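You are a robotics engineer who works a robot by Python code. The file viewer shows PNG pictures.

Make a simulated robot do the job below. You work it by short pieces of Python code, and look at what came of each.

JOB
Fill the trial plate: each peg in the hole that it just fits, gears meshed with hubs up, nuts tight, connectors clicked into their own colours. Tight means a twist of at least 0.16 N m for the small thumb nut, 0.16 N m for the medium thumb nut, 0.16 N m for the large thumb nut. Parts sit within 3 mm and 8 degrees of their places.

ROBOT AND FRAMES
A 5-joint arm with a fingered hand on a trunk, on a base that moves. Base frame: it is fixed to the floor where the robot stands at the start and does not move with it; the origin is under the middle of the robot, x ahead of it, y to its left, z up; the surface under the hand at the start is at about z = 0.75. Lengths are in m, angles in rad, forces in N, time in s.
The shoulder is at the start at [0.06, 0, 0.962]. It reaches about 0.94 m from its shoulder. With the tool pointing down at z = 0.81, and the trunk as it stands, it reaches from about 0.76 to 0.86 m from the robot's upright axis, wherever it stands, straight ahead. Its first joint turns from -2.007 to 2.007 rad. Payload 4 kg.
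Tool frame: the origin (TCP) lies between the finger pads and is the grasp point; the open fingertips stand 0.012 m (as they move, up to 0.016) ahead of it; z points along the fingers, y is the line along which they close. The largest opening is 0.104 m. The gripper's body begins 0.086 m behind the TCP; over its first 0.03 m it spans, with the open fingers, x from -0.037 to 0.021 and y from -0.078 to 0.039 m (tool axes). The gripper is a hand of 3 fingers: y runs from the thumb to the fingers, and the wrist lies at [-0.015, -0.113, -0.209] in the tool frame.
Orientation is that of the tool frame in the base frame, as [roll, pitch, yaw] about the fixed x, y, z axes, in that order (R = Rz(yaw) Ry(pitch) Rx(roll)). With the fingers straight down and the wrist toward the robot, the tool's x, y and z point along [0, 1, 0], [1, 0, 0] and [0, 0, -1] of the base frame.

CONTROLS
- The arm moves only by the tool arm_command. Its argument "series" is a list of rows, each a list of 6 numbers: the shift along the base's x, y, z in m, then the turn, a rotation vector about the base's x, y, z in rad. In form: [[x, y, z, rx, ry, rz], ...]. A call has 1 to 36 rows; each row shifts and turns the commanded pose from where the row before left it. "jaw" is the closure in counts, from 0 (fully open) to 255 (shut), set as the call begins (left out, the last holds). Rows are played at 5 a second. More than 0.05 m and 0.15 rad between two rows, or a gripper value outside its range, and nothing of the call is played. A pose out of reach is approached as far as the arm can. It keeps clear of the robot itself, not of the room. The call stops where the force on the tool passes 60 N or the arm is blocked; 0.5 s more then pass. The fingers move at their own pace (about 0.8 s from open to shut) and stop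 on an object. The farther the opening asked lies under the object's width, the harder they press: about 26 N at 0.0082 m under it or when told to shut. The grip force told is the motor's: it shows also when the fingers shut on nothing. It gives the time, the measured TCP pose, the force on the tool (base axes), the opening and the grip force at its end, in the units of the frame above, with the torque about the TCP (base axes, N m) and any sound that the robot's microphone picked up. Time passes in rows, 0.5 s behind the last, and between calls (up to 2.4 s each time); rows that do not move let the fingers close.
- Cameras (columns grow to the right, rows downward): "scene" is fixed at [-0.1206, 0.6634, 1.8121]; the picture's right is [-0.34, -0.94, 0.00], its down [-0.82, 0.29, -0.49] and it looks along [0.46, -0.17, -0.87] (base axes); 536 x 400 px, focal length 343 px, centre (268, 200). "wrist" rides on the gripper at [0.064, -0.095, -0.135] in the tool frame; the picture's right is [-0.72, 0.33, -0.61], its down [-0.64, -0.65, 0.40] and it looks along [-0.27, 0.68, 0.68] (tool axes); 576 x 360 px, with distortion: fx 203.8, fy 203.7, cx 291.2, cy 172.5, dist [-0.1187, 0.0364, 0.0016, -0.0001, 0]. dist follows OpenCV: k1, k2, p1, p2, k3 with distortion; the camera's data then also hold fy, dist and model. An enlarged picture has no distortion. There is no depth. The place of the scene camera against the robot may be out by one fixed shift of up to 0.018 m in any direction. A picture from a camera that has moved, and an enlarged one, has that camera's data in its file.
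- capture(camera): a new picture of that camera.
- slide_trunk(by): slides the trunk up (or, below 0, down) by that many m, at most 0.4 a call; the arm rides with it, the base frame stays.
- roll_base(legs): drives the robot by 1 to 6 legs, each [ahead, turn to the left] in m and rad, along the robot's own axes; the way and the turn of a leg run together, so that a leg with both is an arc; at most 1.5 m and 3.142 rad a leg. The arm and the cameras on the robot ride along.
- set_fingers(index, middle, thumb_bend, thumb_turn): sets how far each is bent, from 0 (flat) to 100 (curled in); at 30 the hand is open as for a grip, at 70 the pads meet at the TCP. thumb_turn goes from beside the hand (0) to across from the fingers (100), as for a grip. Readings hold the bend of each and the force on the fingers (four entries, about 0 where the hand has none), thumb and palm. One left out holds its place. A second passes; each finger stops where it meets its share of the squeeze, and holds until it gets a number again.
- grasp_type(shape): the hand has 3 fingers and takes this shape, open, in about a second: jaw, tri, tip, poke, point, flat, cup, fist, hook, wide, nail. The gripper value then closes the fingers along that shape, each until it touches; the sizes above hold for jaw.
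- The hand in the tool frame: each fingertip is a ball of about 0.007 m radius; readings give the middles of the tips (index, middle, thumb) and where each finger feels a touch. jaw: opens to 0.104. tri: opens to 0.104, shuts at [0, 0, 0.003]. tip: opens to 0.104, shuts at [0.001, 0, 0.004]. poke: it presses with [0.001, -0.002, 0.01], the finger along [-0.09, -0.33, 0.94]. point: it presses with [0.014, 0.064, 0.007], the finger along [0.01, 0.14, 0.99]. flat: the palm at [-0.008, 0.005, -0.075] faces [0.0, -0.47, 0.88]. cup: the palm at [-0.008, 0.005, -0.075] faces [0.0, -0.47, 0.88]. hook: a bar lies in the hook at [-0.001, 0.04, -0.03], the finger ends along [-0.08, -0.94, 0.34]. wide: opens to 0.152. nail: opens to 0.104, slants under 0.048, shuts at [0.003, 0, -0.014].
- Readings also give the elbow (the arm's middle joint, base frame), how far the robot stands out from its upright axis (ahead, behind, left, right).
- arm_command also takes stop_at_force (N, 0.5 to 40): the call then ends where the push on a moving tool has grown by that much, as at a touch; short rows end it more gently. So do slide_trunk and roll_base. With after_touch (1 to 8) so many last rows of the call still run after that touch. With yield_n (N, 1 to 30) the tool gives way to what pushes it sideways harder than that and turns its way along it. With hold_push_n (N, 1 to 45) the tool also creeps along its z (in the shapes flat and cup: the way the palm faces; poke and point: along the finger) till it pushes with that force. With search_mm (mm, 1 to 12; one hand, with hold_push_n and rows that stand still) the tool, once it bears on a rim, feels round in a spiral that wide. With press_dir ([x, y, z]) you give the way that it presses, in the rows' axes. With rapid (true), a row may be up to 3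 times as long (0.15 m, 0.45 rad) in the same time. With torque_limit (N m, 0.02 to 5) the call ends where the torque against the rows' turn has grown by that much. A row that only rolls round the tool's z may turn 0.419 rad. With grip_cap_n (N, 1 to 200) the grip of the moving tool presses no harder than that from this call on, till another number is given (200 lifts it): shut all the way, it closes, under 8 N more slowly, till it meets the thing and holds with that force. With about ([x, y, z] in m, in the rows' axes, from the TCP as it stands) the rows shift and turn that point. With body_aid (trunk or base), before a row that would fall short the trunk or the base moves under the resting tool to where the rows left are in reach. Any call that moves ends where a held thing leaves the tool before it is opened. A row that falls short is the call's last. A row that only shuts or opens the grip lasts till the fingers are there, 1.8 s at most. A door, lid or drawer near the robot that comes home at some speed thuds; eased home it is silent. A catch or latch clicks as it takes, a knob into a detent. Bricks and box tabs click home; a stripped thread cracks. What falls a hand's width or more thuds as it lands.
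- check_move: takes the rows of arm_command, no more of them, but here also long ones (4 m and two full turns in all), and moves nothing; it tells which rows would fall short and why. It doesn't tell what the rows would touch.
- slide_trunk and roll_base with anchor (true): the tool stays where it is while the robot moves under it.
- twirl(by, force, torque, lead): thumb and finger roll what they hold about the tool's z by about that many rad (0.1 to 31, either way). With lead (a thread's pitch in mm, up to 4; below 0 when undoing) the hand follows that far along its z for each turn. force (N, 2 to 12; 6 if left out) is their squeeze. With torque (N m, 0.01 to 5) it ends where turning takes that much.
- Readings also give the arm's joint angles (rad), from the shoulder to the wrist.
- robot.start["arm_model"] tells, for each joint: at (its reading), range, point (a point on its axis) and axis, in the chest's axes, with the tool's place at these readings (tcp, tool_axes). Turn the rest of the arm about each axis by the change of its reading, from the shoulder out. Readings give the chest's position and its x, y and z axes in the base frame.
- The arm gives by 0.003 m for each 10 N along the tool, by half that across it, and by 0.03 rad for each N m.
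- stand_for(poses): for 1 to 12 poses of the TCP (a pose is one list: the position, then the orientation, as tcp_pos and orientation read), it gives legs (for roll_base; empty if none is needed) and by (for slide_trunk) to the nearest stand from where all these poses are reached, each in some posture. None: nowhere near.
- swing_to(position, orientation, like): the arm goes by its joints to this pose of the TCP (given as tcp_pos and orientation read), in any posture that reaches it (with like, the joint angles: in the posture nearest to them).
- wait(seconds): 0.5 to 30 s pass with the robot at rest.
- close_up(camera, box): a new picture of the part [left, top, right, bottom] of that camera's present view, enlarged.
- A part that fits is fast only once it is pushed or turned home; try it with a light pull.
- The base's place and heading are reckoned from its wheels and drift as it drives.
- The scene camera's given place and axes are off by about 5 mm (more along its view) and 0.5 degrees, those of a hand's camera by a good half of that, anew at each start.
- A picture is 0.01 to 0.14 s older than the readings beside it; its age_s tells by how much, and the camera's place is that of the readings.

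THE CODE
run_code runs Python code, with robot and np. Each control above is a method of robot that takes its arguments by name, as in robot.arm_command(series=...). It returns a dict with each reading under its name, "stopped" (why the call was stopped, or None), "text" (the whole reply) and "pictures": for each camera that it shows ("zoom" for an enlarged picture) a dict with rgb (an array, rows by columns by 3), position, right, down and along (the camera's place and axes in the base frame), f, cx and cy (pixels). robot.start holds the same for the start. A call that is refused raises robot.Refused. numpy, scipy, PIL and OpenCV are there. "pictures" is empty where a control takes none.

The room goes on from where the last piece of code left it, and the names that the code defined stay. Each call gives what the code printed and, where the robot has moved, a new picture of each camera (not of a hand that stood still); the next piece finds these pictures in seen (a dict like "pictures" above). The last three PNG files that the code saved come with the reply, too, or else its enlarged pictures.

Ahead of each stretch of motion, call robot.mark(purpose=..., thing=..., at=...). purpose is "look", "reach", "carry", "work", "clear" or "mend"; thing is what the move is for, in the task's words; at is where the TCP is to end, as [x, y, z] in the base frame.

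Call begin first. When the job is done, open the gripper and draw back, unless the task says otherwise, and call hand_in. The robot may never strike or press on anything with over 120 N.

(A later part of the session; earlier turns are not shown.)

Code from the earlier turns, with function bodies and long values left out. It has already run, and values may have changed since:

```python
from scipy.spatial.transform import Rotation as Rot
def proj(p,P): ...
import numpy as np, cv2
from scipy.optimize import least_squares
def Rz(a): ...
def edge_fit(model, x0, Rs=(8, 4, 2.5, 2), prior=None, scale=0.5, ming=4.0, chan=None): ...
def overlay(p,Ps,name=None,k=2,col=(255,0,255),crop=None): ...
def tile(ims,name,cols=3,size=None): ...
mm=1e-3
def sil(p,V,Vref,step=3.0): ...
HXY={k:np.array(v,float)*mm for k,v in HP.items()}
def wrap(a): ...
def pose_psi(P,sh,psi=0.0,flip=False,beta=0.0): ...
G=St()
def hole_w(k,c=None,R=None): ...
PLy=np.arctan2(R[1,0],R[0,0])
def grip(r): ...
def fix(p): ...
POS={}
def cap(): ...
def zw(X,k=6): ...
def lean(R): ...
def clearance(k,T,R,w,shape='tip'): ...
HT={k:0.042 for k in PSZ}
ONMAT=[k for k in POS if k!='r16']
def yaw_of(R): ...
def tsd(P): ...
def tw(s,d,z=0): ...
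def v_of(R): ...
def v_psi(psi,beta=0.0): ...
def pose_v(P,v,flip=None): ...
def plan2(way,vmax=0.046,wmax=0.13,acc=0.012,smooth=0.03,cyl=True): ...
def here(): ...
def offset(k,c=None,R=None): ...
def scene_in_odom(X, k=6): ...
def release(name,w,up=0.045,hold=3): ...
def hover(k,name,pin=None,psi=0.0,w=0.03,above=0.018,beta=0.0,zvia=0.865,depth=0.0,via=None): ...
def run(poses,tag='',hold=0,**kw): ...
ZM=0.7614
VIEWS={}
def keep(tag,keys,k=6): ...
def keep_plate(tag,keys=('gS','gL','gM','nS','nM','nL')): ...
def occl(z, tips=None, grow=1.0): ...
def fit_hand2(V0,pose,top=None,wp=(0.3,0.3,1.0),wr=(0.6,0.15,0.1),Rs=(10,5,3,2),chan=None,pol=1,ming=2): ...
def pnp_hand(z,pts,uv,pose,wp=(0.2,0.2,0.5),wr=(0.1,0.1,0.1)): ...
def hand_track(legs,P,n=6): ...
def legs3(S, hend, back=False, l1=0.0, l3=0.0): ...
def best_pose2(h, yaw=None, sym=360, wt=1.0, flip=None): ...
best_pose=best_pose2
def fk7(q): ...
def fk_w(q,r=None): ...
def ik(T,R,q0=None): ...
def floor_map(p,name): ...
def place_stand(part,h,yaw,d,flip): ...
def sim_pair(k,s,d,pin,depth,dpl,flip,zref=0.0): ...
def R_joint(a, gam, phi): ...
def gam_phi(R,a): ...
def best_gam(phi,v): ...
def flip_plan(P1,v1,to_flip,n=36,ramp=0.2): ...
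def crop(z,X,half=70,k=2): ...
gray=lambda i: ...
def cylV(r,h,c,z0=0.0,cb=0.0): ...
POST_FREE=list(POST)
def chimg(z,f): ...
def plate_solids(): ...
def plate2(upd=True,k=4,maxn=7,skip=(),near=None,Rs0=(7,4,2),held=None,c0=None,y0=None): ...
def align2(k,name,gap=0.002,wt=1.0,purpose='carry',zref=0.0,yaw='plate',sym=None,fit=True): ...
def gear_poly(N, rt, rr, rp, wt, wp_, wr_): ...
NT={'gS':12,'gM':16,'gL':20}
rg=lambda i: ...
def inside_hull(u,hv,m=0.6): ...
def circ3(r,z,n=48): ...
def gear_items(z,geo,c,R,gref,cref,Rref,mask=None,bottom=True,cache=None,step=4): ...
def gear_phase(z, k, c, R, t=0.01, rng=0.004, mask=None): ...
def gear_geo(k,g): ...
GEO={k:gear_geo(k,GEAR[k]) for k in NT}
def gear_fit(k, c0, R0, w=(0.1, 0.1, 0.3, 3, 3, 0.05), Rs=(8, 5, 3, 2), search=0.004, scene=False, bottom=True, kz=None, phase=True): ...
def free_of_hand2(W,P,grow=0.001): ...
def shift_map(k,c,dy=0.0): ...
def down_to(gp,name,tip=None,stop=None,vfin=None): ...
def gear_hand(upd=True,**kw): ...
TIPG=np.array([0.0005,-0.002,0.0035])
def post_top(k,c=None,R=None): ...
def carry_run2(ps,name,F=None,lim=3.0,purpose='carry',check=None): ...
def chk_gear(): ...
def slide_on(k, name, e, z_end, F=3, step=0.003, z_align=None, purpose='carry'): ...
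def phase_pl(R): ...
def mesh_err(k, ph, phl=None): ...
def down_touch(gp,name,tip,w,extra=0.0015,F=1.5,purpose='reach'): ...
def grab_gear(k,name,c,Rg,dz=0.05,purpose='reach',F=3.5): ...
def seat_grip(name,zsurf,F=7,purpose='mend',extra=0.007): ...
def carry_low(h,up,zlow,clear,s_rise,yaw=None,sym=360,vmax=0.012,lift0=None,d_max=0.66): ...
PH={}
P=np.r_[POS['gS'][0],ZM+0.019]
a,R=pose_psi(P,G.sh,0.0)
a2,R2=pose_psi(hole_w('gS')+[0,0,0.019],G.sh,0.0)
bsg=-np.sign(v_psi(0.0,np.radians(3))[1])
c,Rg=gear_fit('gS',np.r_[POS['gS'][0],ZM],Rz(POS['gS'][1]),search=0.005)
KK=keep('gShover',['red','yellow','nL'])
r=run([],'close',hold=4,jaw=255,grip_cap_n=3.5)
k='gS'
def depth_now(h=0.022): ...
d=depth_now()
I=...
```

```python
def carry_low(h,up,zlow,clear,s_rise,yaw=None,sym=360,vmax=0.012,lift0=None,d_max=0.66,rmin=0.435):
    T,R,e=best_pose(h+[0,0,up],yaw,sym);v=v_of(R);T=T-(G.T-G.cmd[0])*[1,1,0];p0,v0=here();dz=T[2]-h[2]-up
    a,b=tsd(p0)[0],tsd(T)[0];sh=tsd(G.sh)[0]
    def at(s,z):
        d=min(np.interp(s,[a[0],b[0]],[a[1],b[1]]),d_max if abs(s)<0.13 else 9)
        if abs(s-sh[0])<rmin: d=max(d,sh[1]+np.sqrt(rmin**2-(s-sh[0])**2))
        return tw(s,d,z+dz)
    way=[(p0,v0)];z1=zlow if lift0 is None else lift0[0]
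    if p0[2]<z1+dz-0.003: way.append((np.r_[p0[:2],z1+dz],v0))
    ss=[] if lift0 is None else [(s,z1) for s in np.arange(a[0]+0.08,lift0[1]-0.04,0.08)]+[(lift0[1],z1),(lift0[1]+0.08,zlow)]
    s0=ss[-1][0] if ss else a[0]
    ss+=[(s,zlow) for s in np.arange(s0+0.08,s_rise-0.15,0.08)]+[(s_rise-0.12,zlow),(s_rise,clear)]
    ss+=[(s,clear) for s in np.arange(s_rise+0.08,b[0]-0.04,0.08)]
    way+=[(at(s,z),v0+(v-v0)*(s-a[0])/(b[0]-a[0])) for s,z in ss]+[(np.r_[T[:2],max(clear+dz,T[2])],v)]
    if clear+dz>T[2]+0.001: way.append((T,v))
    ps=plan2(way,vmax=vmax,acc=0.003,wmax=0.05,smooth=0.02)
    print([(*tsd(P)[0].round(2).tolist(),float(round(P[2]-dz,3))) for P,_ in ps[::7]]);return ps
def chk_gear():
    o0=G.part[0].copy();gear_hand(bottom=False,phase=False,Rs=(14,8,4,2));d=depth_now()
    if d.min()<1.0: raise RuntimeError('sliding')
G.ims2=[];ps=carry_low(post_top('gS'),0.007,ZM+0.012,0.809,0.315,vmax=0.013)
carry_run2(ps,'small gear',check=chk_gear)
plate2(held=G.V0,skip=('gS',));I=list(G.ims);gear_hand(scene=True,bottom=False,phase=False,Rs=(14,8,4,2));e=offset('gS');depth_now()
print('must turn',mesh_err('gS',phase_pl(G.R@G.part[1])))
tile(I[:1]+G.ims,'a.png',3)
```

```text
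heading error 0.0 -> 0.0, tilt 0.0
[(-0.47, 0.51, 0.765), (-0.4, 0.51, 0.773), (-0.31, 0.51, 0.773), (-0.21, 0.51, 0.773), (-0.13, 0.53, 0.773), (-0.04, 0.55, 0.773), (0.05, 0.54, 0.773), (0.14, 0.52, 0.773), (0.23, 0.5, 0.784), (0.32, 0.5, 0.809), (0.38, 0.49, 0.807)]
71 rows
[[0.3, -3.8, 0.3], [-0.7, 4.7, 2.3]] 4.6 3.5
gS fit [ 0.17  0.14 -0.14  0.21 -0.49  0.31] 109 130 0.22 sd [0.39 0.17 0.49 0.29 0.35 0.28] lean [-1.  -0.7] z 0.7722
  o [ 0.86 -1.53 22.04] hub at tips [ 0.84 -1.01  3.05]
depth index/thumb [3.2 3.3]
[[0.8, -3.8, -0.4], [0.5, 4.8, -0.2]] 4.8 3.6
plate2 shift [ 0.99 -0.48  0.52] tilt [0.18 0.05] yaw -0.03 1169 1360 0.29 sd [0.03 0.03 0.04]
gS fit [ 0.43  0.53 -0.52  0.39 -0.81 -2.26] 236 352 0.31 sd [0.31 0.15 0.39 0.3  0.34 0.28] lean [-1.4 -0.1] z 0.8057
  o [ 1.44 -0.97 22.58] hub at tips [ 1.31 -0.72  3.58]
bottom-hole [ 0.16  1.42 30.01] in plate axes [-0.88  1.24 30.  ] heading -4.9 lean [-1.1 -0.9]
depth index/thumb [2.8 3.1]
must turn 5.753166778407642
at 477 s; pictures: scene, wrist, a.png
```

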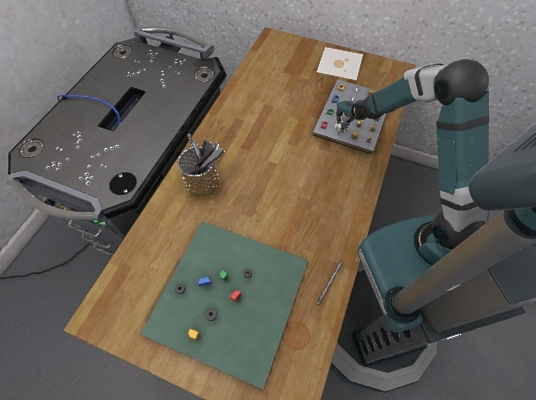

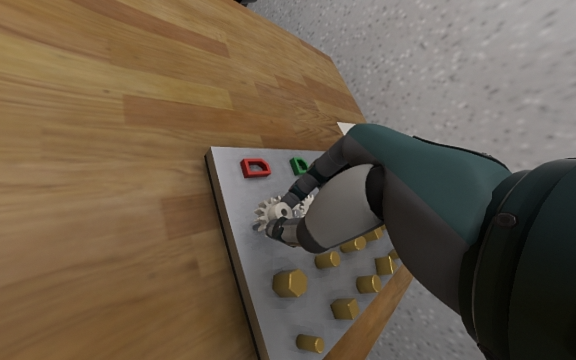

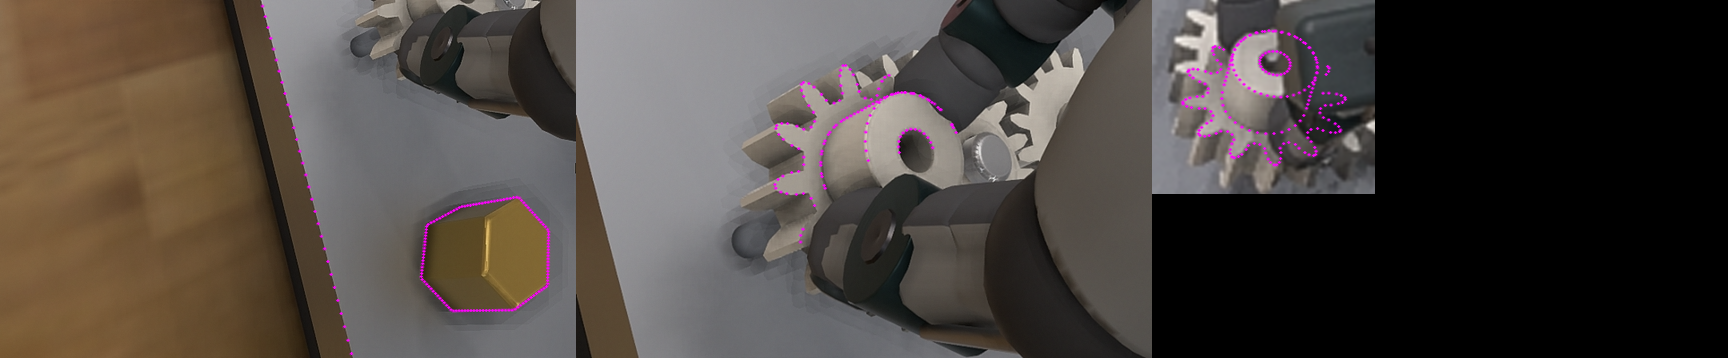

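```python
def twist_down(k,name,stages,F=4,gh=0.019,purpose='carry',first=None):
    # stages: (foot height, turn in deg so far, share of the grip point rather than the foot kept on the axis)
    c,Rpl=G.pl;ax=c+Rpl@np.r_[HXY[k],0];o,Rp=G.part;g=o+Rp@[0,0,gh];p0,v0=here();dT=G.cmd[0]-G.T;y0=yaw_of(G.R@Rp);ps=[]
    R_c=pose_v(p0,v0);dR=G.R@R_c.T
    e1=np.cross([0,1.,0],v0);e1/=np.linalg.norm(e1)
    for z,turn,sh_ in stages:
        pt=o+(g-o)*sh_;tgt=ax+[0,0,z+gh*sh_]
        def pose(t):
            v=v0*np.cos(t)+e1*np.sin(t);T=tgt-G.R@pt
            for _ in range(4): R=pose_v(T+dT,v);T=tgt-dR@R@pt
            return T+dT,R
        t=0.0 if turn==0 else least_squares(lambda x:wrap(yaw_of(dR@pose(x[0])[1]@Rp)-y0-np.radians(turn)),[0.0]).x[0]
        ps.append(pose(t))
    G.z_mouth=p0[2]-((G.T+G.R@o)-ax)[2]
    robot.mark(purpose=purpose,thing=name,at=ps[-1][0].tolist())
    r=run(ps,'twist '+k,stop_at_force=F);print(r['stopped'] and r['stopped'][:60],'foot height',round((G.cmd[0][2]-G.z_mouth)/mm,1));grip(r);cap();return r
st=[(0.029,0,0),(0.0275,0,0),(0.025,0,0),(0.022,0,0.3),(0.019,0.7,0.7),(0.0165,2,1),(0.0145,3.6,1),(0.013,5,1),(0.012,5.8,1),(0.011,5.8,1),(0.009,5.8,1),(0.006,5.8,1),(0.003,5.8,1),(0.0002,5.8,1)]
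r=twist_down('gS','small gear',st)
tile([zw(hole_w('gS')+[0,0,0.014])['rgb'],cv2.resize(scene_in_odom(hole_w('gS')+[0,0,0.01])['rgb'][120:280,190:350],None,fx=2.2,fy=2.2,interpolation=cv2.INTER_CUBIC)],'a.png',2)
```

```text
None foot height 0.3
w 0.011 F 3.7 tips [[0.1, 12.1, 4.1], [-8.8, -4.4, -53.8], [0.7, -16.3, 3.1]] touch [[1.3, 7.4, 3.9], None, [0.7, -12.2, 5.0]] ff [4.9, 0.0, 0.1, 0.1, 5.2, 0.1] f [-0.4, 1.2, -0.1] tq [0.0, 0.0, -0.01]
at 480 s; pictures: scene, wrist, a.png
```

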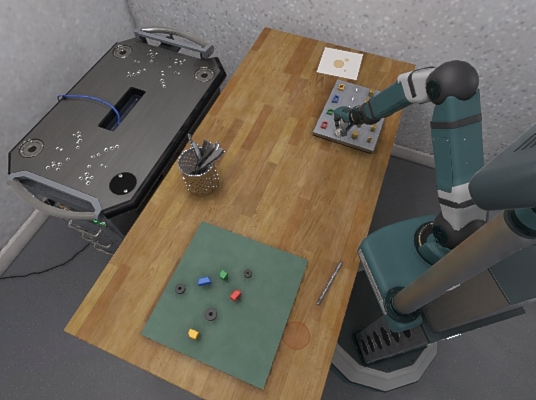

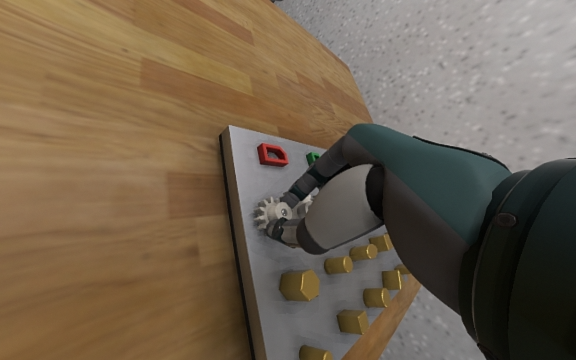

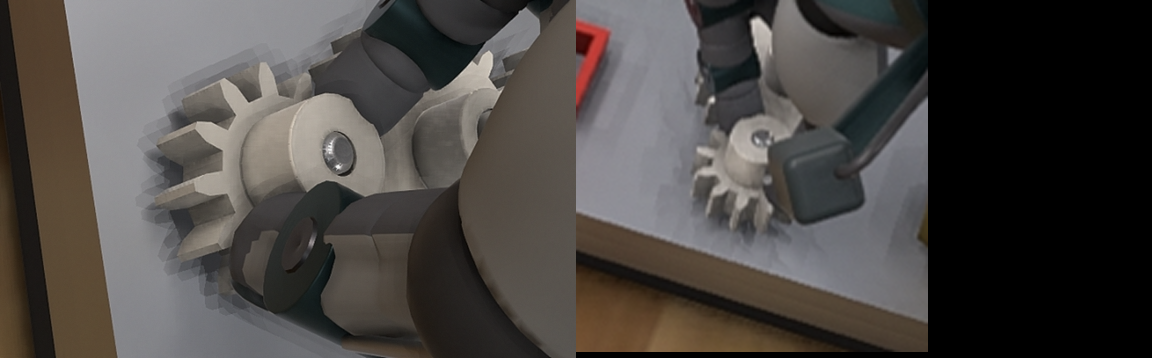

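```python
release('small gear',0.026,up=0.045,hold=2);ONMAT.remove('gS');POST_FREE.remove('gS');cap()
plate2();I=[]
for k in('gS','gL','gM'):
    ph0=PH.get(k,mesh_err('gS',0.0))
    c,Rg=gear_fit(k,hole_w(k),Rz(PLy+np.radians(ph0)),phase=False,scene=True,bottom=False,Rs=(10,5,3,2));I+=list(G.ims)
    PH[k]=phase_pl(Rg);print(k,'at',((c-hole_w(k))@G.pl[1]/mm).round(2),'phase',PH[k]%(360/NT[k]))
PHL=PH['gL'];print('mesh errors',mesh_err('gM',PH['gM']),mesh_err('gS',PH['gS']))
tile(I,'c.png',4)
```

```text
plate2 shift [-1.38  0.15 -0.52] tilt [-0.   -0.05] yaw 0.14 2323 2907 0.34 sd [0.02 0.03 0.03]
gS fit [ 0.54 -0.58 -1.4  -0.14 -0.03  1.44] 434 477 0.23 sd [0.13 0.08 0.22 0.18 0.17 0.12] lean [-0.   0.1] z 0.7734
gS at [ 0.81 -0.11 -1.4 ] phase 2.32285534319302
gL fit [ 1.42 -0.74 -2.2  -0.19 -0.25 -0.76] 367 514 0.16 sd [0.33 0.18 0.41 0.18 0.16 0.12] lean [-0.2  0.2] z 0.7726
gL at [ 1.61  0.35 -2.2 ] phase 7.712864827303091
gM fit [ 0.17  0.   -1.04 -0.04  0.02 -0.17] 118 322 0.23 sd [0.83 0.48 0.89 0.3  0.28 0.34] lean [0. 0.] z 0.7738
gM at [ 0.13  0.1  -1.04] phase 22.34420842316049
mesh errors 1.7647105427106435 -0.1776300553648369
at 482 s; pictures: scene, wrist
```

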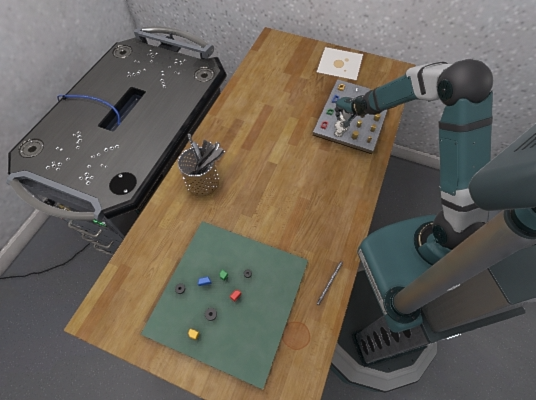

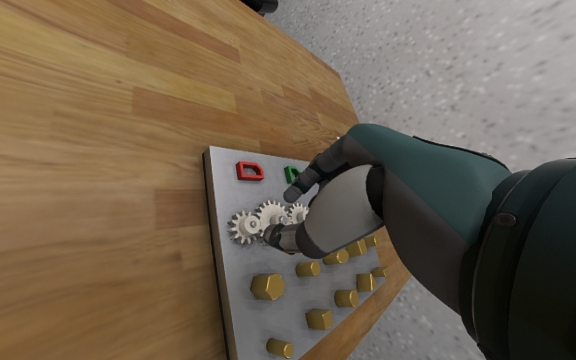

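```python
print({k:[v['tag'] for v in VIEWS[k]] for k in('nS','nM','nL')})
def nut_items(z,g,c,R,cref,Rref,gref=None,mask=None,cache=None,step=4,bg='mat'):
    # g: R,H,rb (m)
    gref=g if gref is None else gref;W=lambda P:c+P@R.T;Wr=lambda P:cref+P@Rref.T;cache={} if cache is None else cache
    V=cylV(g[0],g[1],0.0005,cb=0.0003);Vr=cylV(gref[0],gref[1],0.0005,cb=0.0003);B=circ3(g[2],g[1],28);Tp=circ3(g[0]-0.0005,g[1],48)
    if 'sil' not in cache:
        free=(lambda P:np.ones(len(P),bool)) if mask is None else mask
        cache['sil']=free(sil(z,Wr(Vr),Wr(Vr),step)[0]);cache['bore']=free(Wr(circ3(gref[2],gref[1],28)[0]))
        Pt=Wr(circ3(gref[0]-0.0005,gref[1],48)[0]);cache['top']=free(Pt)&inside_hull(proj(z,Pt),proj(z,Wr(Vr)),step*1.5)
        cache['z']=chimg(z,(lambda i:(i[...,0]-i[...,1])*3.0) if bg=='mat' else (lambda i:-gray(i)))
    P,T=sil(z,W(V),Wr(Vr),step);o=cache
    L=[(o['z'],P[o['sil']],T[o['sil']],1),(z,W(B[0][o['bore']]),B[1][o['bore']]@R.T,1),(z,W(Tp[0][o['top']]),Tp[1][o['top']]@R.T,-1)]
    return [q for q in L if len(q[1])>0]
NUT={};ims=[]
for k,tags,g0 in(('nS',('Dhover','trihover'),(12,12,3.5)),('nM',('gLhover','gMhover'),(14.5,12,4.5)),('nL',('hexhover','sqhover'),(17,12,5.5))):
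    L=[v for v in VIEWS[k] if v['tag'] in tags];x0=np.array(list(g0)+[0,0]*len(L),float);caches={}
    def mod(x,ref):
        out=[]
        for i,v in enumerate(L):
            f=lambda y:np.r_[v['pos'][0]+y[3+2*i:5+2*i]*mm,v['zm']]
            out+=nut_items(v['z'],x[:3]*mm,f(x),np.eye(3),f(ref),np.eye(3),ref[:3]*mm,cache=caches.setdefault((i,ref.tobytes()),{}))
        return out
    x,inf=edge_fit(mod,x0,Rs=(40,20,10,5,3,2),prior=lambda y:(y-x0)*np.r_[3,3,3,[0.1]*2*len(L)],ming=1.5)
    x1=x.copy();x,inf=edge_fit(mod,x1,Rs=(8,5,3,2),prior=lambda y:(y-x1)*0.3,ming=1.5)
    print(k,x.round(2),inf['inl'],inf['of'],round(inf['med'],2));m=mod(x,x);NUT[k]=x[:3]*mm
    for v in L: ims.append(overlay(v['z'],[q[1] for q in m if np.allclose(q[0]['along'],v['z']['along'])],k=2,crop=20))
    v=L[0];dy=POS[k][1]-v['pos'][1];POS[k][0]=POS[k][0]+(Rz(dy)@np.r_[x[3:5]*mm,0])[:2]
tile(ims,'d.png',3)
```

```text
{'nS': ['trihover', 'sqhover', 'Dhover', 'gMhover'], 'nM': ['sqhover', 'gLhover', 'gMhover'], 'nL': ['hexhover', 'sqhover', 'gShover']}
nS [12.34 14.36  3.99 -1.39  1.35 -2.49 -0.49] 159 303 0.48
nM [15.28 10.6   4.47 -5.73  3.45 -0.83  3.99] 223 327 0.53
nL [17.56 14.74  5.32 -2.02  0.65 -5.56  2.57] 201 240 0.28
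at 482 s; pictures: d.png
```

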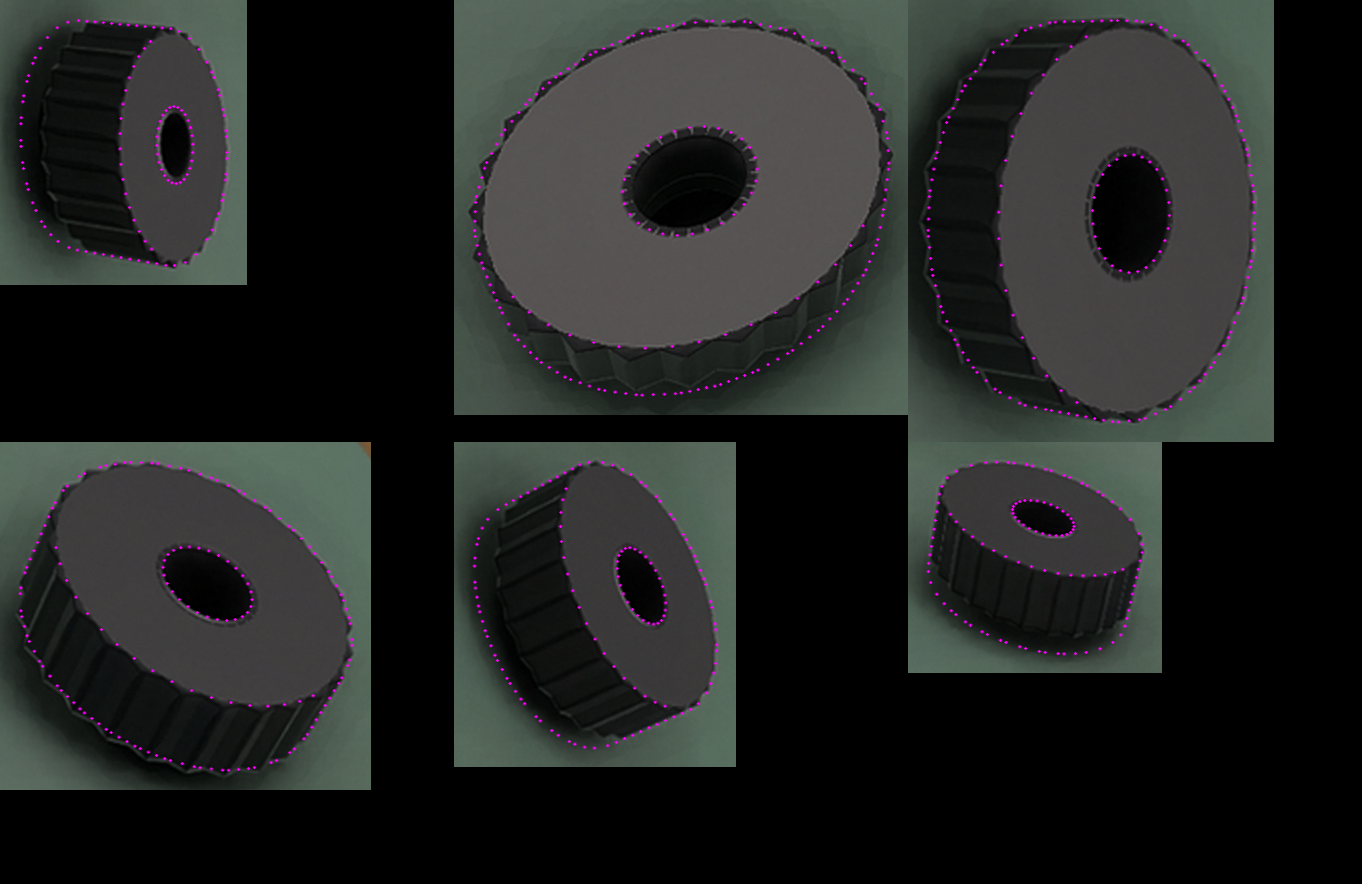

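```python
def nut_items(z,g,c,R,cref,Rref,gref=None,mask=None,cache=None,step=4,bg='mat',bottom=False):
    # g: R (flat top),H,rb (m); ridges stand 0.6 mm farther out
    gref=g if gref is None else gref;W=lambda P:c+P@R.T;Wr=lambda P:cref+P@Rref.T;cache={} if cache is None else cache
    mk_=lambda g:cylV(g[0]+0.00045,g[1],0.0004,cb=0.0003);V=mk_(g);Vr=mk_(gref);B=circ3(g[2],g[1]-0.0005,28);Tp=circ3(g[0],g[1],56)
    if 'sil' not in cache:
        free=(lambda P:np.ones(len(P),bool)) if mask is None else mask
        Ps=sil(z,Wr(Vr),Wr(Vr),step)[0];cache['sil']=free(Ps)&(bottom|(((Ps-cref)@Rref)[:,2]>0.003));cache['bore']=free(Wr(circ3(gref[2],gref[1],28)[0]))
        Pt=Wr(circ3(gref[0],gref[1],56)[0]);cache['top']=free(Pt)&inside_hull(proj(z,Pt),proj(z,Wr(Vr)),step*1.5)
        cache['z']=chimg(z,(lambda i:(i[...,0]-i[...,1])*3.0) if bg=='mat' else (lambda i:-gray(i)))
    P,T=sil(z,W(V),Wr(Vr),step);o=cache
    L=[(o['z'],P[o['sil']],T[o['sil']],1),(z,W(B[0][o['bore']]),B[1][o['bore']]@R.T,1),(z,W(Tp[0][o['top']]),Tp[1][o['top']]@R.T,-1)]
    return [q for q in L if len(q[1])>0]
ims=[]
for k,tags,g0,o0 in(('nS',('Dhover','trihover'),(12,11,3.4),(0,2,0,2)),('nM',('gLhover','gMhover'),(14.7,11,4.4),(-5.7,3.4,-0.8,4)),('nL',('hexhover','sqhover'),(17.2,11,5.4),(-2,4,-8,8))):
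    L=[v for v in VIEWS[k] if v['tag'] in tags];x0=np.array(list(g0)+list(o0),float);caches={}
    def mod(x,ref):
        out=[]
        for i,v in enumerate(L):
            f=lambda y:np.r_[v['pos'][0]+y[3+2*i:5+2*i]*mm,v['zm']]
            out+=nut_items(v['z'],x[:3]*mm,f(x),np.eye(3),f(ref),np.eye(3),ref[:3]*mm,cache=caches.setdefault((i,ref.tobytes()),{}))
        return out
    x,inf=edge_fit(mod,x0,Rs=(30,15,8,4),prior=lambda y:(y-x0)*np.r_[5,100,5,[0.1]*2*len(L)],ming=1.5)
    x1=x.copy();x,inf=edge_fit(mod,x1,Rs=(5,3,2),prior=lambda y:(y-x1)*np.r_[0.3,100,0.3,[0.1]*2*len(L)],ming=1.5)
    print(k,x.round(2),inf['inl'],inf['of'],round(inf['med'],2));m=mod(x,x);NUT[k]=x[:3]*mm;HT[k]=0.011
    for v in L:
        Vb=np.r_[v['pos'][0]+x[3+2*L.index(v) if False else 3:5]*0,0]
        ims.append(overlay(v['z'],[q[1] for q in m if np.allclose(q[0]['along'],v['z']['along'])],k=2,crop=45))
tile(ims,'d.png',3)
```

```text
nS [12.11 11.    3.48  2.3   5.22 -1.9   0.39] 130 211 0.52
nM [14.81 11.    4.46 -5.83  3.45 -0.83  3.75] 155 228 0.51
nL [17.46 11.    5.23 -0.7   7.18 -6.63  9.76] 133 169 0.36
at 482 s; pictures: d.png
```

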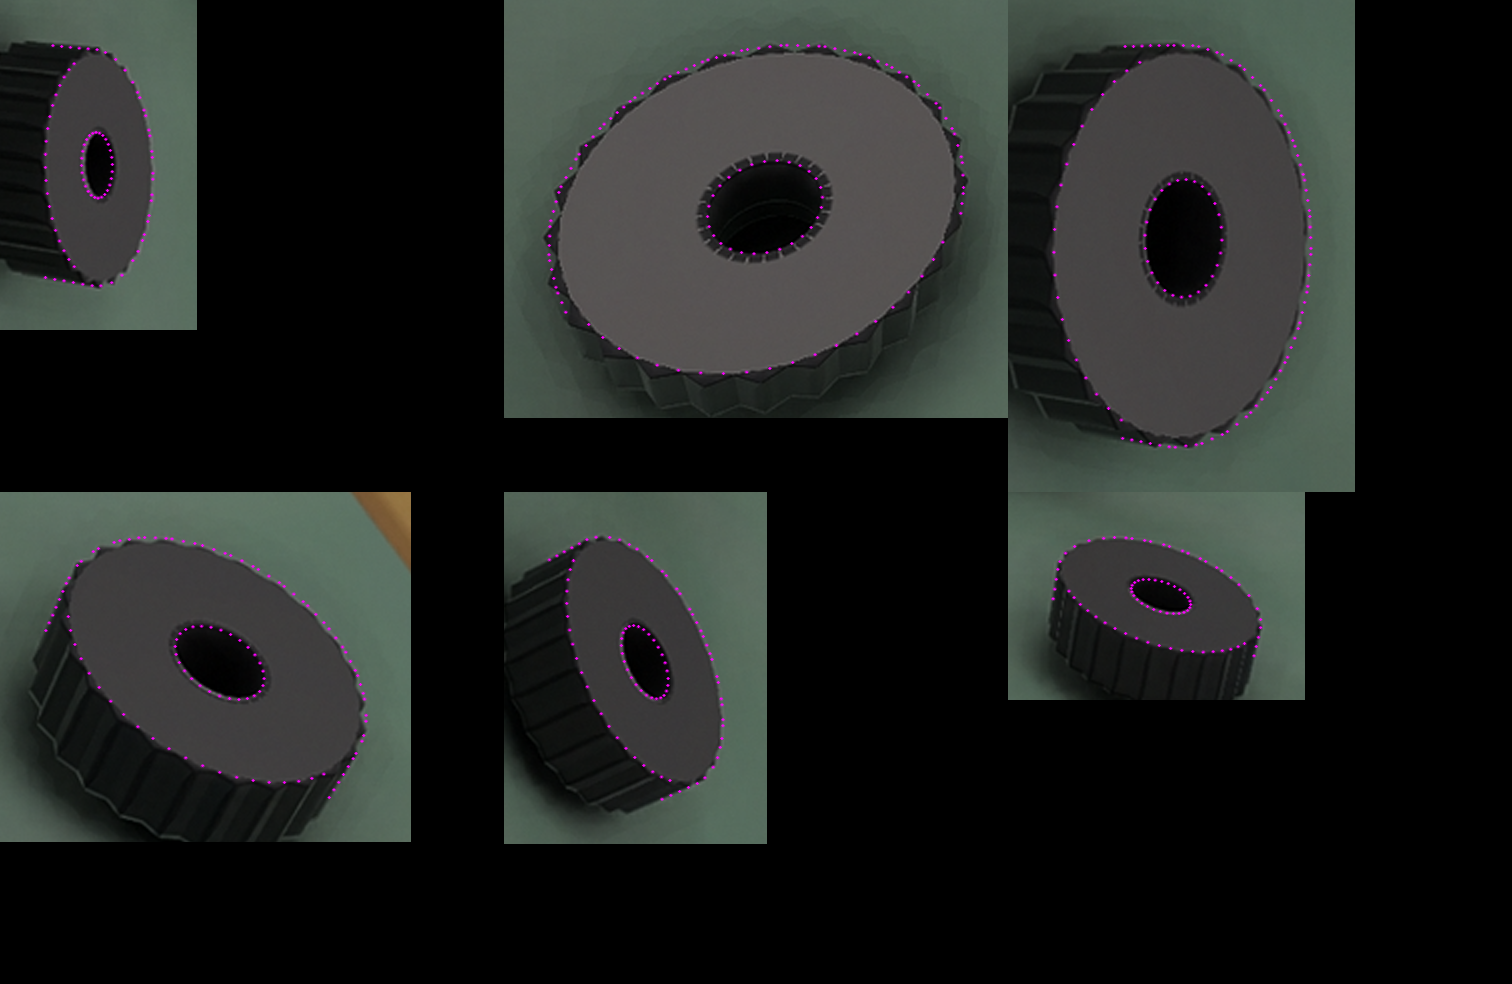

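```python
def bright(im,g=0.45): return np.clip((im/255.)**g*330,0,255).astype(np.uint8)
ims=[]
for k in('nS','nM','nL'):
    for v in VIEWS[k]:
        if v['tag'] in('Dhover','gMhover') and k=='nS': continue
        o=dict(v['z']);o['rgb']=bright(o['rgb']);im=crop(o,np.r_[v['pos'][0],v['zm']+0.006],90 if v['tag']!='sqhover' else 60,3 if v['tag']!='sqhover' else 4).copy();cv2.putText(im,k+' '+v['tag'],(5,15),0,0.5,(255,0,0),1);ims.append(im)
tile(ims,'e.png',4)
```

```text
at 482 s; pictures: none, as the robot has not moved
```

View /workdir/runs/start0/e.png

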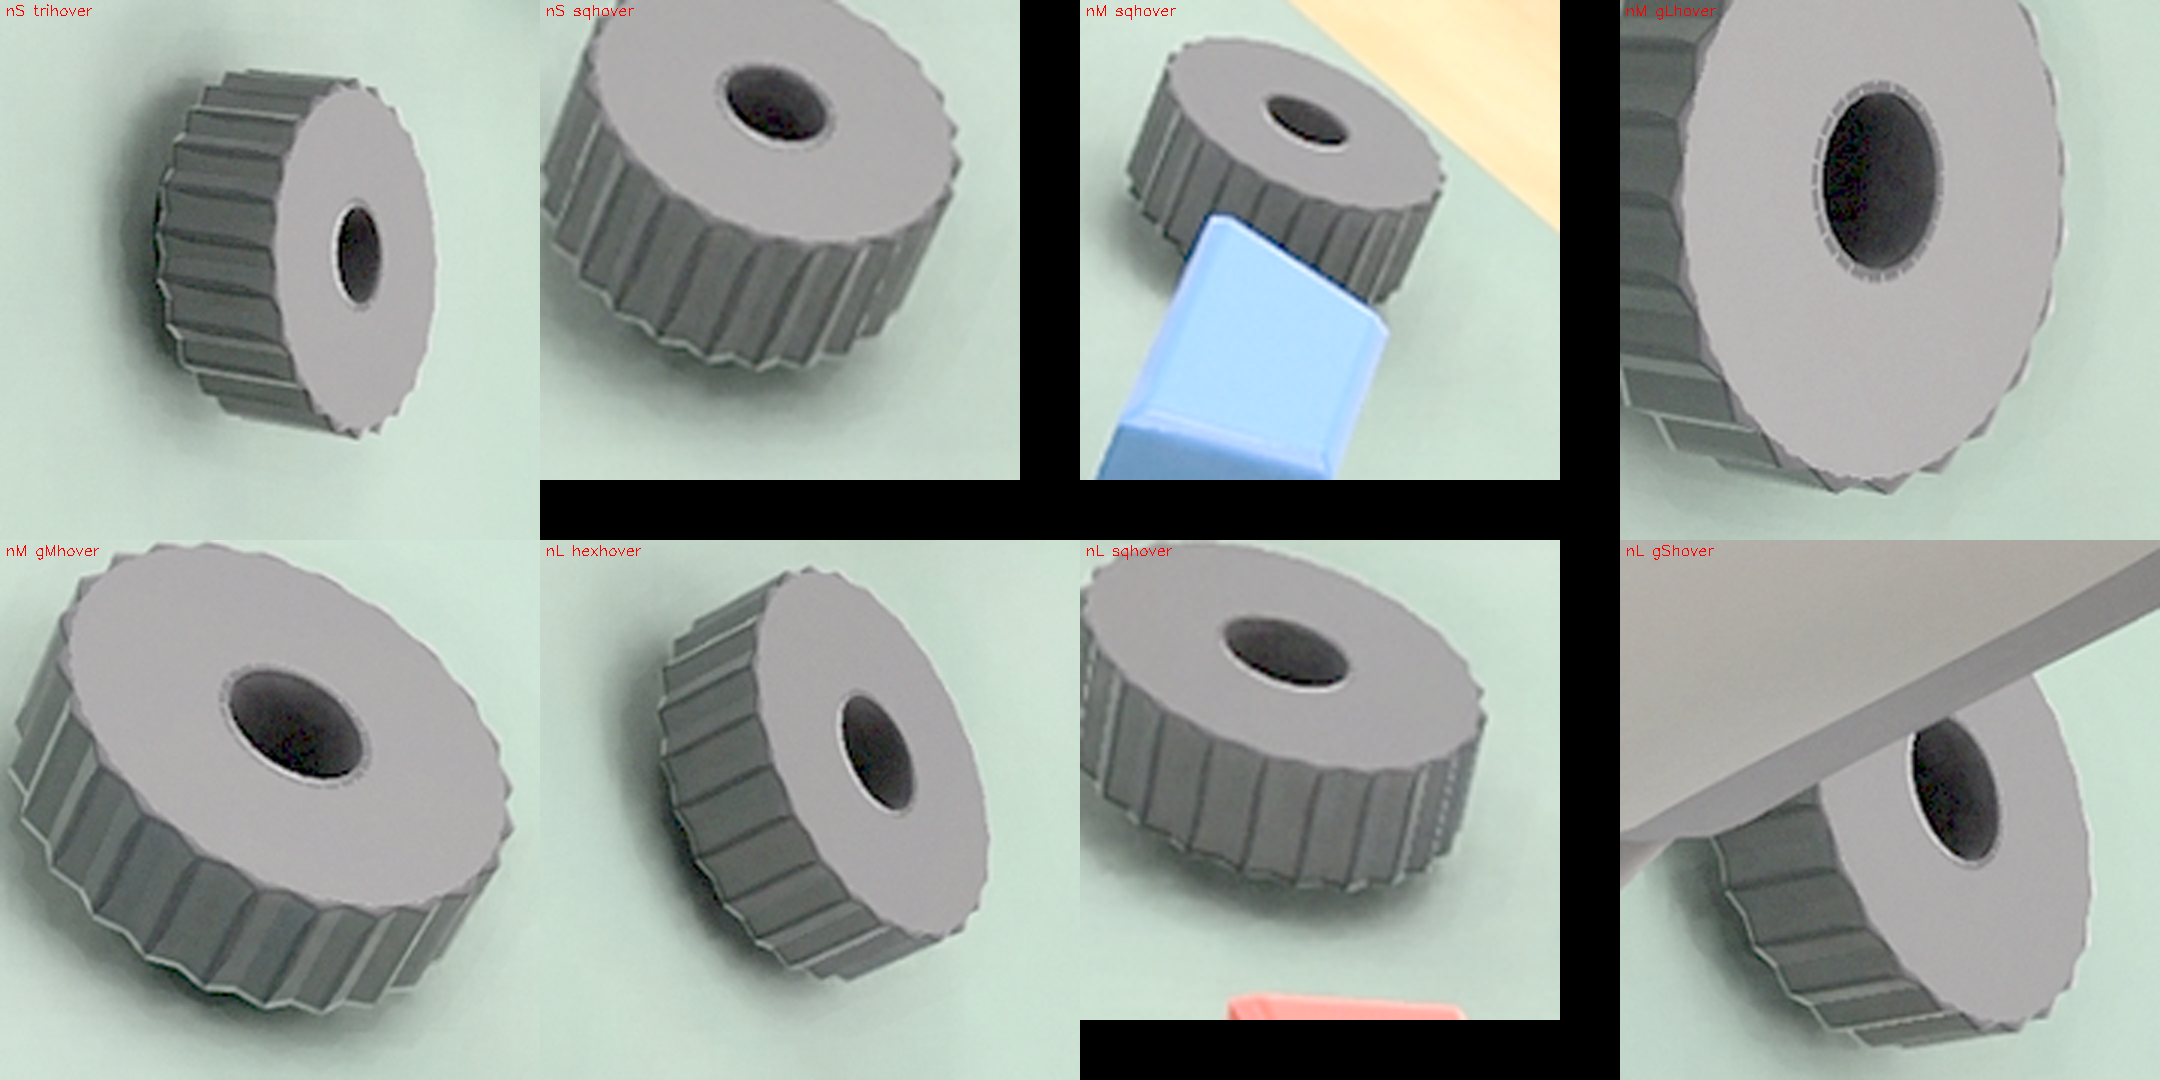

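```python
L=[v for v in VIEWS['nM'] if v['tag'] in('gLhover','gMhover')];A=np.zeros((3,3));b=np.zeros(3);rays=[]
for v,o in zip(L,((-5.83,3.45),(-0.83,3.75))):
    P=np.r_[v['pos'][0]+np.array(o)*mm,v['zm']+0.011];c_=np.asarray(v['z']['position']);d=(P-c_)/np.linalg.norm(P-c_);M=np.eye(3)-np.outer(d,d);A+=M;b+=M@c_;rays.append((c_,d));print(P,d.round(2),v['zm'])
Pt=np.linalg.solve(A,b);print(Pt,(Pt[2]-ZM)/mm,[np.linalg.norm(np.cross(Pt-c_,d))/mm for c_,d in rays],(Pt[:2]-POS['nM'][0])/mm)
for k,L_ in(('nS',None),('nL',None)): print(k,tsd(np.r_[POS[k][0],0]).round(4))
```

```text
[0.2067 0.8155 0.7732] [ 0.61  0.13 -0.78] 0.7621946935581373
[0.2031 0.819  0.7715] [ 0.06  0.73 -0.68] 0.7605259145336092
[0.2032 0.8145 0.7766] 15.223293383500035 [np.float64(0.7770240990339164), np.float64(0.7770240990339722)] [ 4.5636 -4.278 ]
nS [[-0.2613  0.5903]]
nL [[-0.4146  0.639 ]]
at 482 s; pictures: none, as the robot has not moved
```

```python
POS['nM'][0]=Pt[:2].copy()
NUT={'nS':np.array([11.85,14.7,3.4])*mm,'nM':np.array([14.5,14.7,4.4])*mm,'nL':np.array([17.05,14.7,5.35])*mm}
for k in NUT: HT[k]=0.0147
def nut_V(k): return np.vstack([cylV(NUT[k][0]+0.0007,NUT[k][1],0.0004,z0=0.004),cylV(NUT[k][0]*0.6,0.005,0.0004)])
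def nut_items(z,g,c,R,cref,Rref,gref=None,mask=None,cache=None,step=4,bg='mat',bottom=False):
    gref=g if gref is None else gref;W=lambda P:c+P@R.T;Wr=lambda P:cref+P@Rref.T;cache={} if cache is None else cache
    mk_=lambda g:cylV(g[0]+0.00045,g[1],0.0004,z0=g[1]-0.0109,cb=0.0003);V=mk_(g);Vr=mk_(gref);B=circ3(g[2],g[1]-0.0005,28);Tp=circ3(g[0],g[1],56)
    if 'sil' not in cache:
        free=(lambda P:np.ones(len(P),bool)) if mask is None else mask
        Ps=sil(z,Wr(Vr),Wr(Vr),step)[0];cache['sil']=free(Ps)&(bottom|(((Ps-cref)@Rref)[:,2]>0.007));cache['bore']=free(Wr(circ3(gref[2],gref[1],28)[0]))
        Pt=Wr(circ3(gref[0],gref[1],56)[0]);cache['top']=free(Pt)&inside_hull(proj(z,Pt),proj(z,Wr(Vr)),step*1.5)
        cache['z']=chimg(z,(lambda i:(i[...,0]-i[...,1])*3.0) if bg=='mat' else (lambda i:-gray(i)))
    P,T=sil(z,W(V),Wr(Vr),step);o=cache
    L=[(o['z'],P[o['sil']],T[o['sil']],1),(z,W(B[0][o['bore']]),B[1][o['bore']]@R.T,1),(z,W(Tp[0][o['top']]),Tp[1][o['top']]@R.T,-1)]
    return [q for q in L if len(q[1])>0]
def nut_fit(k,c0,R0,w=(0.1,0.1,2,3,3),Rs=(30,15,8,4,2),scene=False,bg='mat',bottom=False):
    Wf=fix(G.W);mid=c0+R0@[0,0,0.01];z=zw(mid,6 if k!='nL' else 5);mask=lambda P:free_of_hand2(Wf,P)
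    zs=[(z,mask)]+([(scene_in_odom(mid),None)] if scene else []);caches={};piv=np.array([0,0,0.011])
    def ps(x): R=Rot.from_rotvec(np.radians([x[3],x[4],0])).as_matrix()@R0;return c0+R0@piv+x[:3]*mm-R@piv,R
    def mod(x,ref):
        out=[]
        for i,(zz,mk_) in enumerate(zs): out+=nut_items(zz,NUT[k],*ps(x),*ps(ref),mask=mk_,bg=bg,bottom=bottom,cache=caches.setdefault((i,ref.tobytes()),{}),step=4 if i==0 else 1.2)
        return out
    x,inf=edge_fit(mod,np.zeros(5),Rs=Rs,prior=lambda y:y*np.array(w),ming=1.2);c,R=ps(x);m=mod(x,x)
    print(k,'fit',x.round(2),inf['inl'],inf['of'],round(inf['med'],2),'sd',inf['sd'].round(2),'lean',lean(R),'z',round(c[2],4))
    G.ims=[overlay(dict(zz,rgb=bright(zz['rgb'],0.7)),[q[1] for q in m if np.allclose(q[0]['position'],zz['position'])],k=1 if i==0 else 4,**({} if i==0 else dict(crop=30))) for i,(zz,_) in enumerate(zs)];return c,R
def nut_hand(upd=True,**kw):
    o,Rp=G.part;kw.setdefault('w',(0.1,0.1,0.8,0.3,0.3));kw.setdefault('Rs',(14,8,4,2))
    c,R=nut_fit(G.k,G.T+G.R@o,G.R@Rp,**kw);pp=(G.R.T@(c-G.T),G.R.T@R);print('  o',(pp[0]/mm).round(2))
    if upd: G.part=pp
    return pp
hover('nS','small thumb nut',psi=0.0,beta=0.0,w=0.036,above=0.024,zvia=0.84)
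c,Rg=nut_fit('nS',np.r_[POS['nS'][0],ZM],np.eye(3));print((c[:2]-POS['nS'][0])/mm)
G.zm=ZM;KK=keep('nShover',['red','green','nL'])
zs_=scene_in_odom(hole_w('gL')+[0,0,0.01])
tile(G.ims+[cv2.resize(zs_['rgb'][110:290,130:400],None,fx=2,fy=2,interpolation=cv2.INTER_CUBIC)]+KK,'a.png',3)
```

```text
psi 0.0 a 24.4 J1 76.3 wrist 0.421 20
nS fit [ 0.22 -0.34 -0.05  0.04 -0.03] 58 76 0.46 sd [0.22 0.2  0.42 0.3  0.29] lean [-0. -0.] z 0.7614
[ 0.2296 -0.3327]
at 487 s; pictures: scene, wrist, a.png
```

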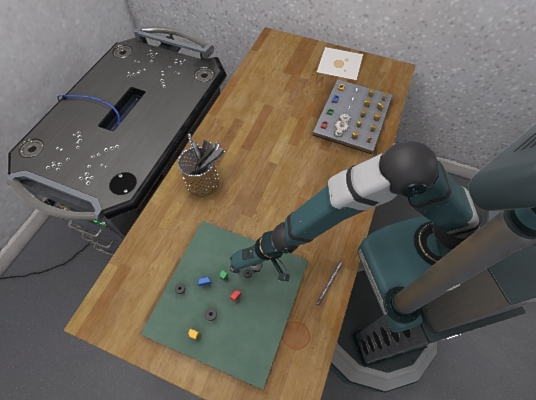

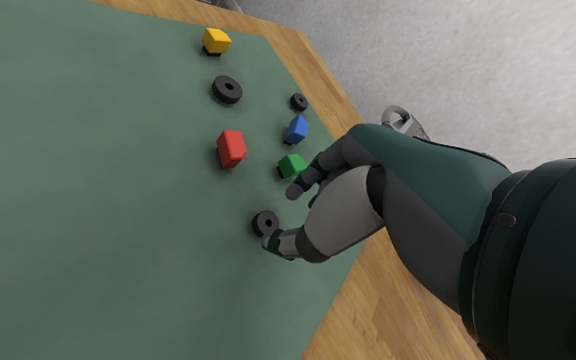

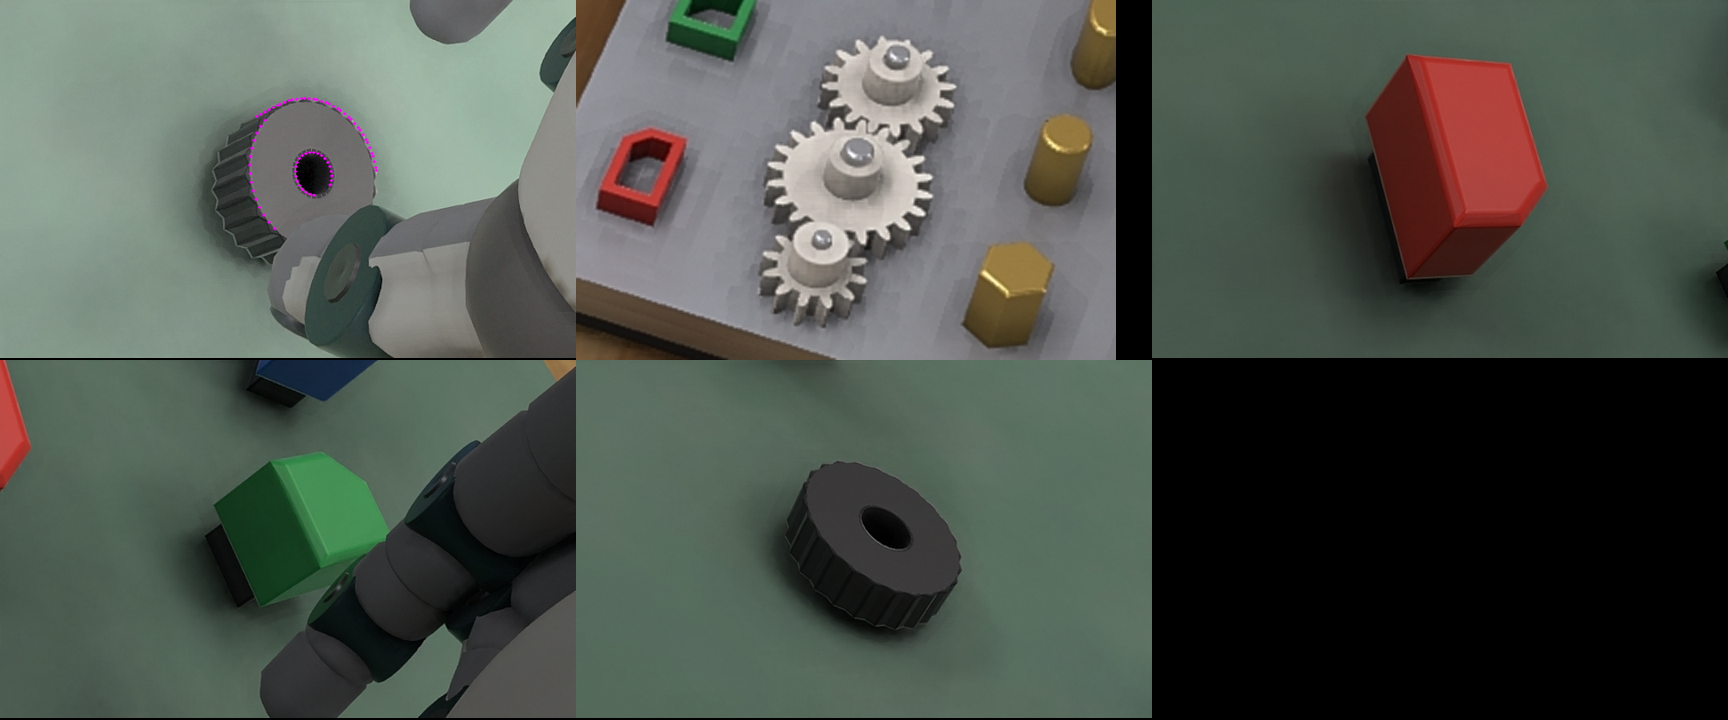

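```python
gp=c+[0,0,0.0096];R_=pose_v(gp,here()[1]);print(clearance('nS',gp-R_@TIPG,R_,0.036))
def grab_nut(k,name,c,F=4):
    down_to(c+[0,0,0.0096],name,TIPG)
    r=run([],'close',hold=4,jaw=255,grip_cap_n=F);grip(r);cap()
    G.k=k;G.V0=nut_V(k);G.part=(G.R.T@(c-G.T),G.R.T);nut_hand(w=(0.1,0.1,2,3,3));return depth_now(NUT[k][1])
grab_nut('nS','small thumb nut',c)
tile(G.ims,'a.png',1)
```

```text
{'green': np.float64(5.6), 'red': np.float64(47.1)}
move [  0.3  -2.  -26.2]
w 0.0206 F 3.6 tips [[0.5, 15.9, 3.6], [-7.6, -4.8, -53.9], [-0.4, -19.0, 2.7]] touch [[0.6, 10.9, 3.8], None, [0.7, -13.8, 3.1]] ff [4.1, 0.0, 0.1, 0.1, 4.1, 0.0] f [0.02, 0.18, 0.03] tq [0.01, -0.01, -0.02]
nS fit [-1.9  -0.36 -0.08 -0.05  0.05] 15 72 0.45 sd [0.3  0.3  0.48 0.33 0.32] lean [0.  0.1] z 0.7613
  o [ 3.54 -4.32 16.44]
depth index/thumb [1.8 1. ]
at 490 s; pictures: scene, wrist, a.png
```

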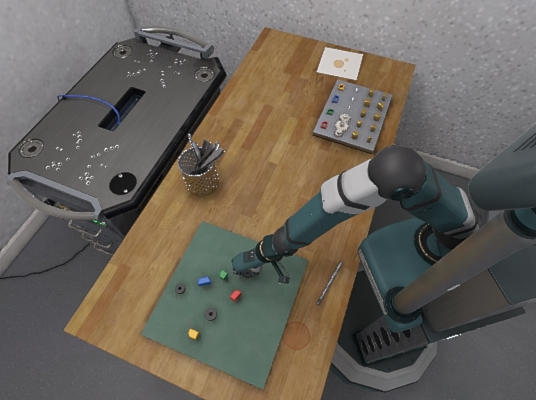

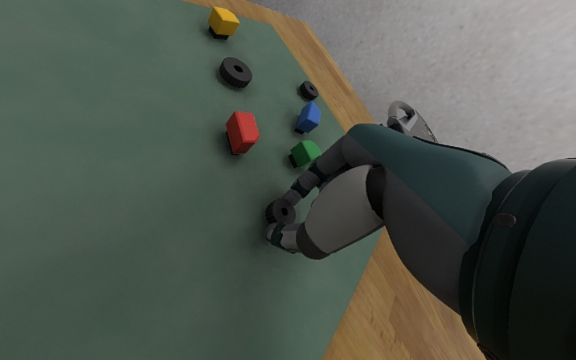

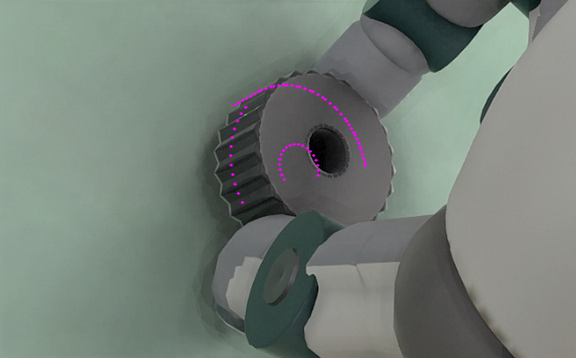

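```python
print((G.T-G.cmd[0])/mm,(np.array(G.r['tcp_pos'])-G.cmd[0])/mm)
G.part=(np.array([0.0003,-0.0015,0.0135]),G.R.T)
nut_hand(w=(0.1,0.1,0.1,3,3),Rs=(24,12,6,3,2));nut_hand(w=(0.1,0.1,0.1,3,3),Rs=(4,3,2),bottom=True);depth_now(NUT['nS'][1])
tile(G.ims,'a.png',1)
```

```text
[1.692  2.6012 0.1131] [-0.8931  1.4309 -0.2162]
nS fit [-1.78  0.51  0.64 -0.01 -0.12] 47 80 0.65 sd [0.47 0.45 0.75 0.31 0.3 ] lean [-0.1  0. ] z 0.7649
  o [ 2.13 -1.5  12.85]
nS fit [ 0.64  0.63 -0.98 -0.02 -0.08] 61 112 0.64 sd [0.27 0.26 0.46 0.3  0.28] lean [-0.2  0. ] z 0.7639
  o [ 1.68 -0.71 13.83]
depth index/thumb [4.5 3.6]
at 490 s; pictures: a.png
```

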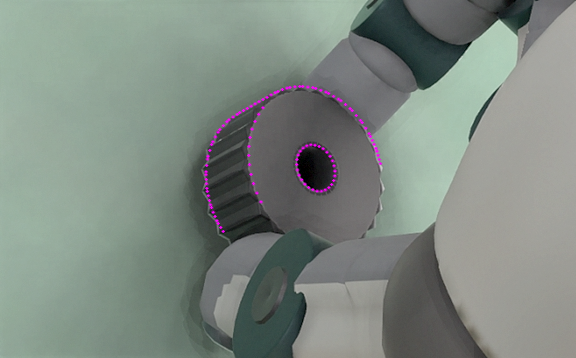

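```python
def chk_nut():
    nut_hand(w=(0.1,0.1,0.8,0.5,0.5),bg='plate',bottom=True);d=depth_now(NUT[G.k][1])
    if d.min()<1.0: raise RuntimeError('sliding')
G.part=(np.array([0.0018,-0.001,0.0135]),G.part[1])
G.ims2=[];ps=carry_low(post_top('nS'),0.007,ZM+0.013,0.810,0.325,vmax=0.0135)
carry_run2(ps,'small thumb nut',check=chk_nut)
plate2(held=G.V0,skip=('nS',));I=list(G.ims);nut_hand(scene=True,bg='plate',bottom=True,w=(0.1,0.1,0.3,0.3,0.3));e=offset('nS');depth_now(0.0147)
tile(I[:1]+G.ims,'a.png',3)
```

```text
heading error 0.0 -> 0.0, tilt 0.0
[(-0.26, 0.59, 0.766), (-0.19, 0.58, 0.774), (-0.09, 0.57, 0.774), (-0.0, 0.56, 0.774), (0.09, 0.55, 0.774), (0.18, 0.54, 0.774), (0.27, 0.53, 0.795), (0.37, 0.51, 0.81), (0.46, 0.5, 0.81), (0.53, 0.49, 0.8)]
65 rows
[[0.9, -4.7, -0.3], [0.6, 5.5, 0.5]] 4.0 4.1
nS fit [-0.45  0.72  0.48 -0.61  2.82] 69 115 0.55 sd [0.4  0.04 0.48 0.5  0.52] lean [3.  0.8] z 0.7728
  o [ 2.77 -1.63 13.01]
depth index/thumb [4.4 5.2]
[[0.5, -4.7, 0.1], [2.4, 5.9, 0.5]] 3.9 3.7
plate2 shift [-1.35  0.73 -1.43] tilt [-0.01 -0.1 ] yaw -0.08 1822 2277 0.31 sd [0.01 0.01 0.02]
nS fit [-0.45  0.73  0.79 -0.27  0.72] 163 252 0.41 sd [0.28 0.21 0.41 0.39 0.54] lean [ 3.3 -0.7] z 0.7968
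  o [ 3.37 -2.3  12.21]
bottom-hole [-2.97  0.51 23.35] in plate axes [-2.56 -1.51 23.36] heading 0.0 lean [3.  1.7]
depth index/thumb [5.  6.2]
at 503 s; pictures: scene, wrist, a.png
```

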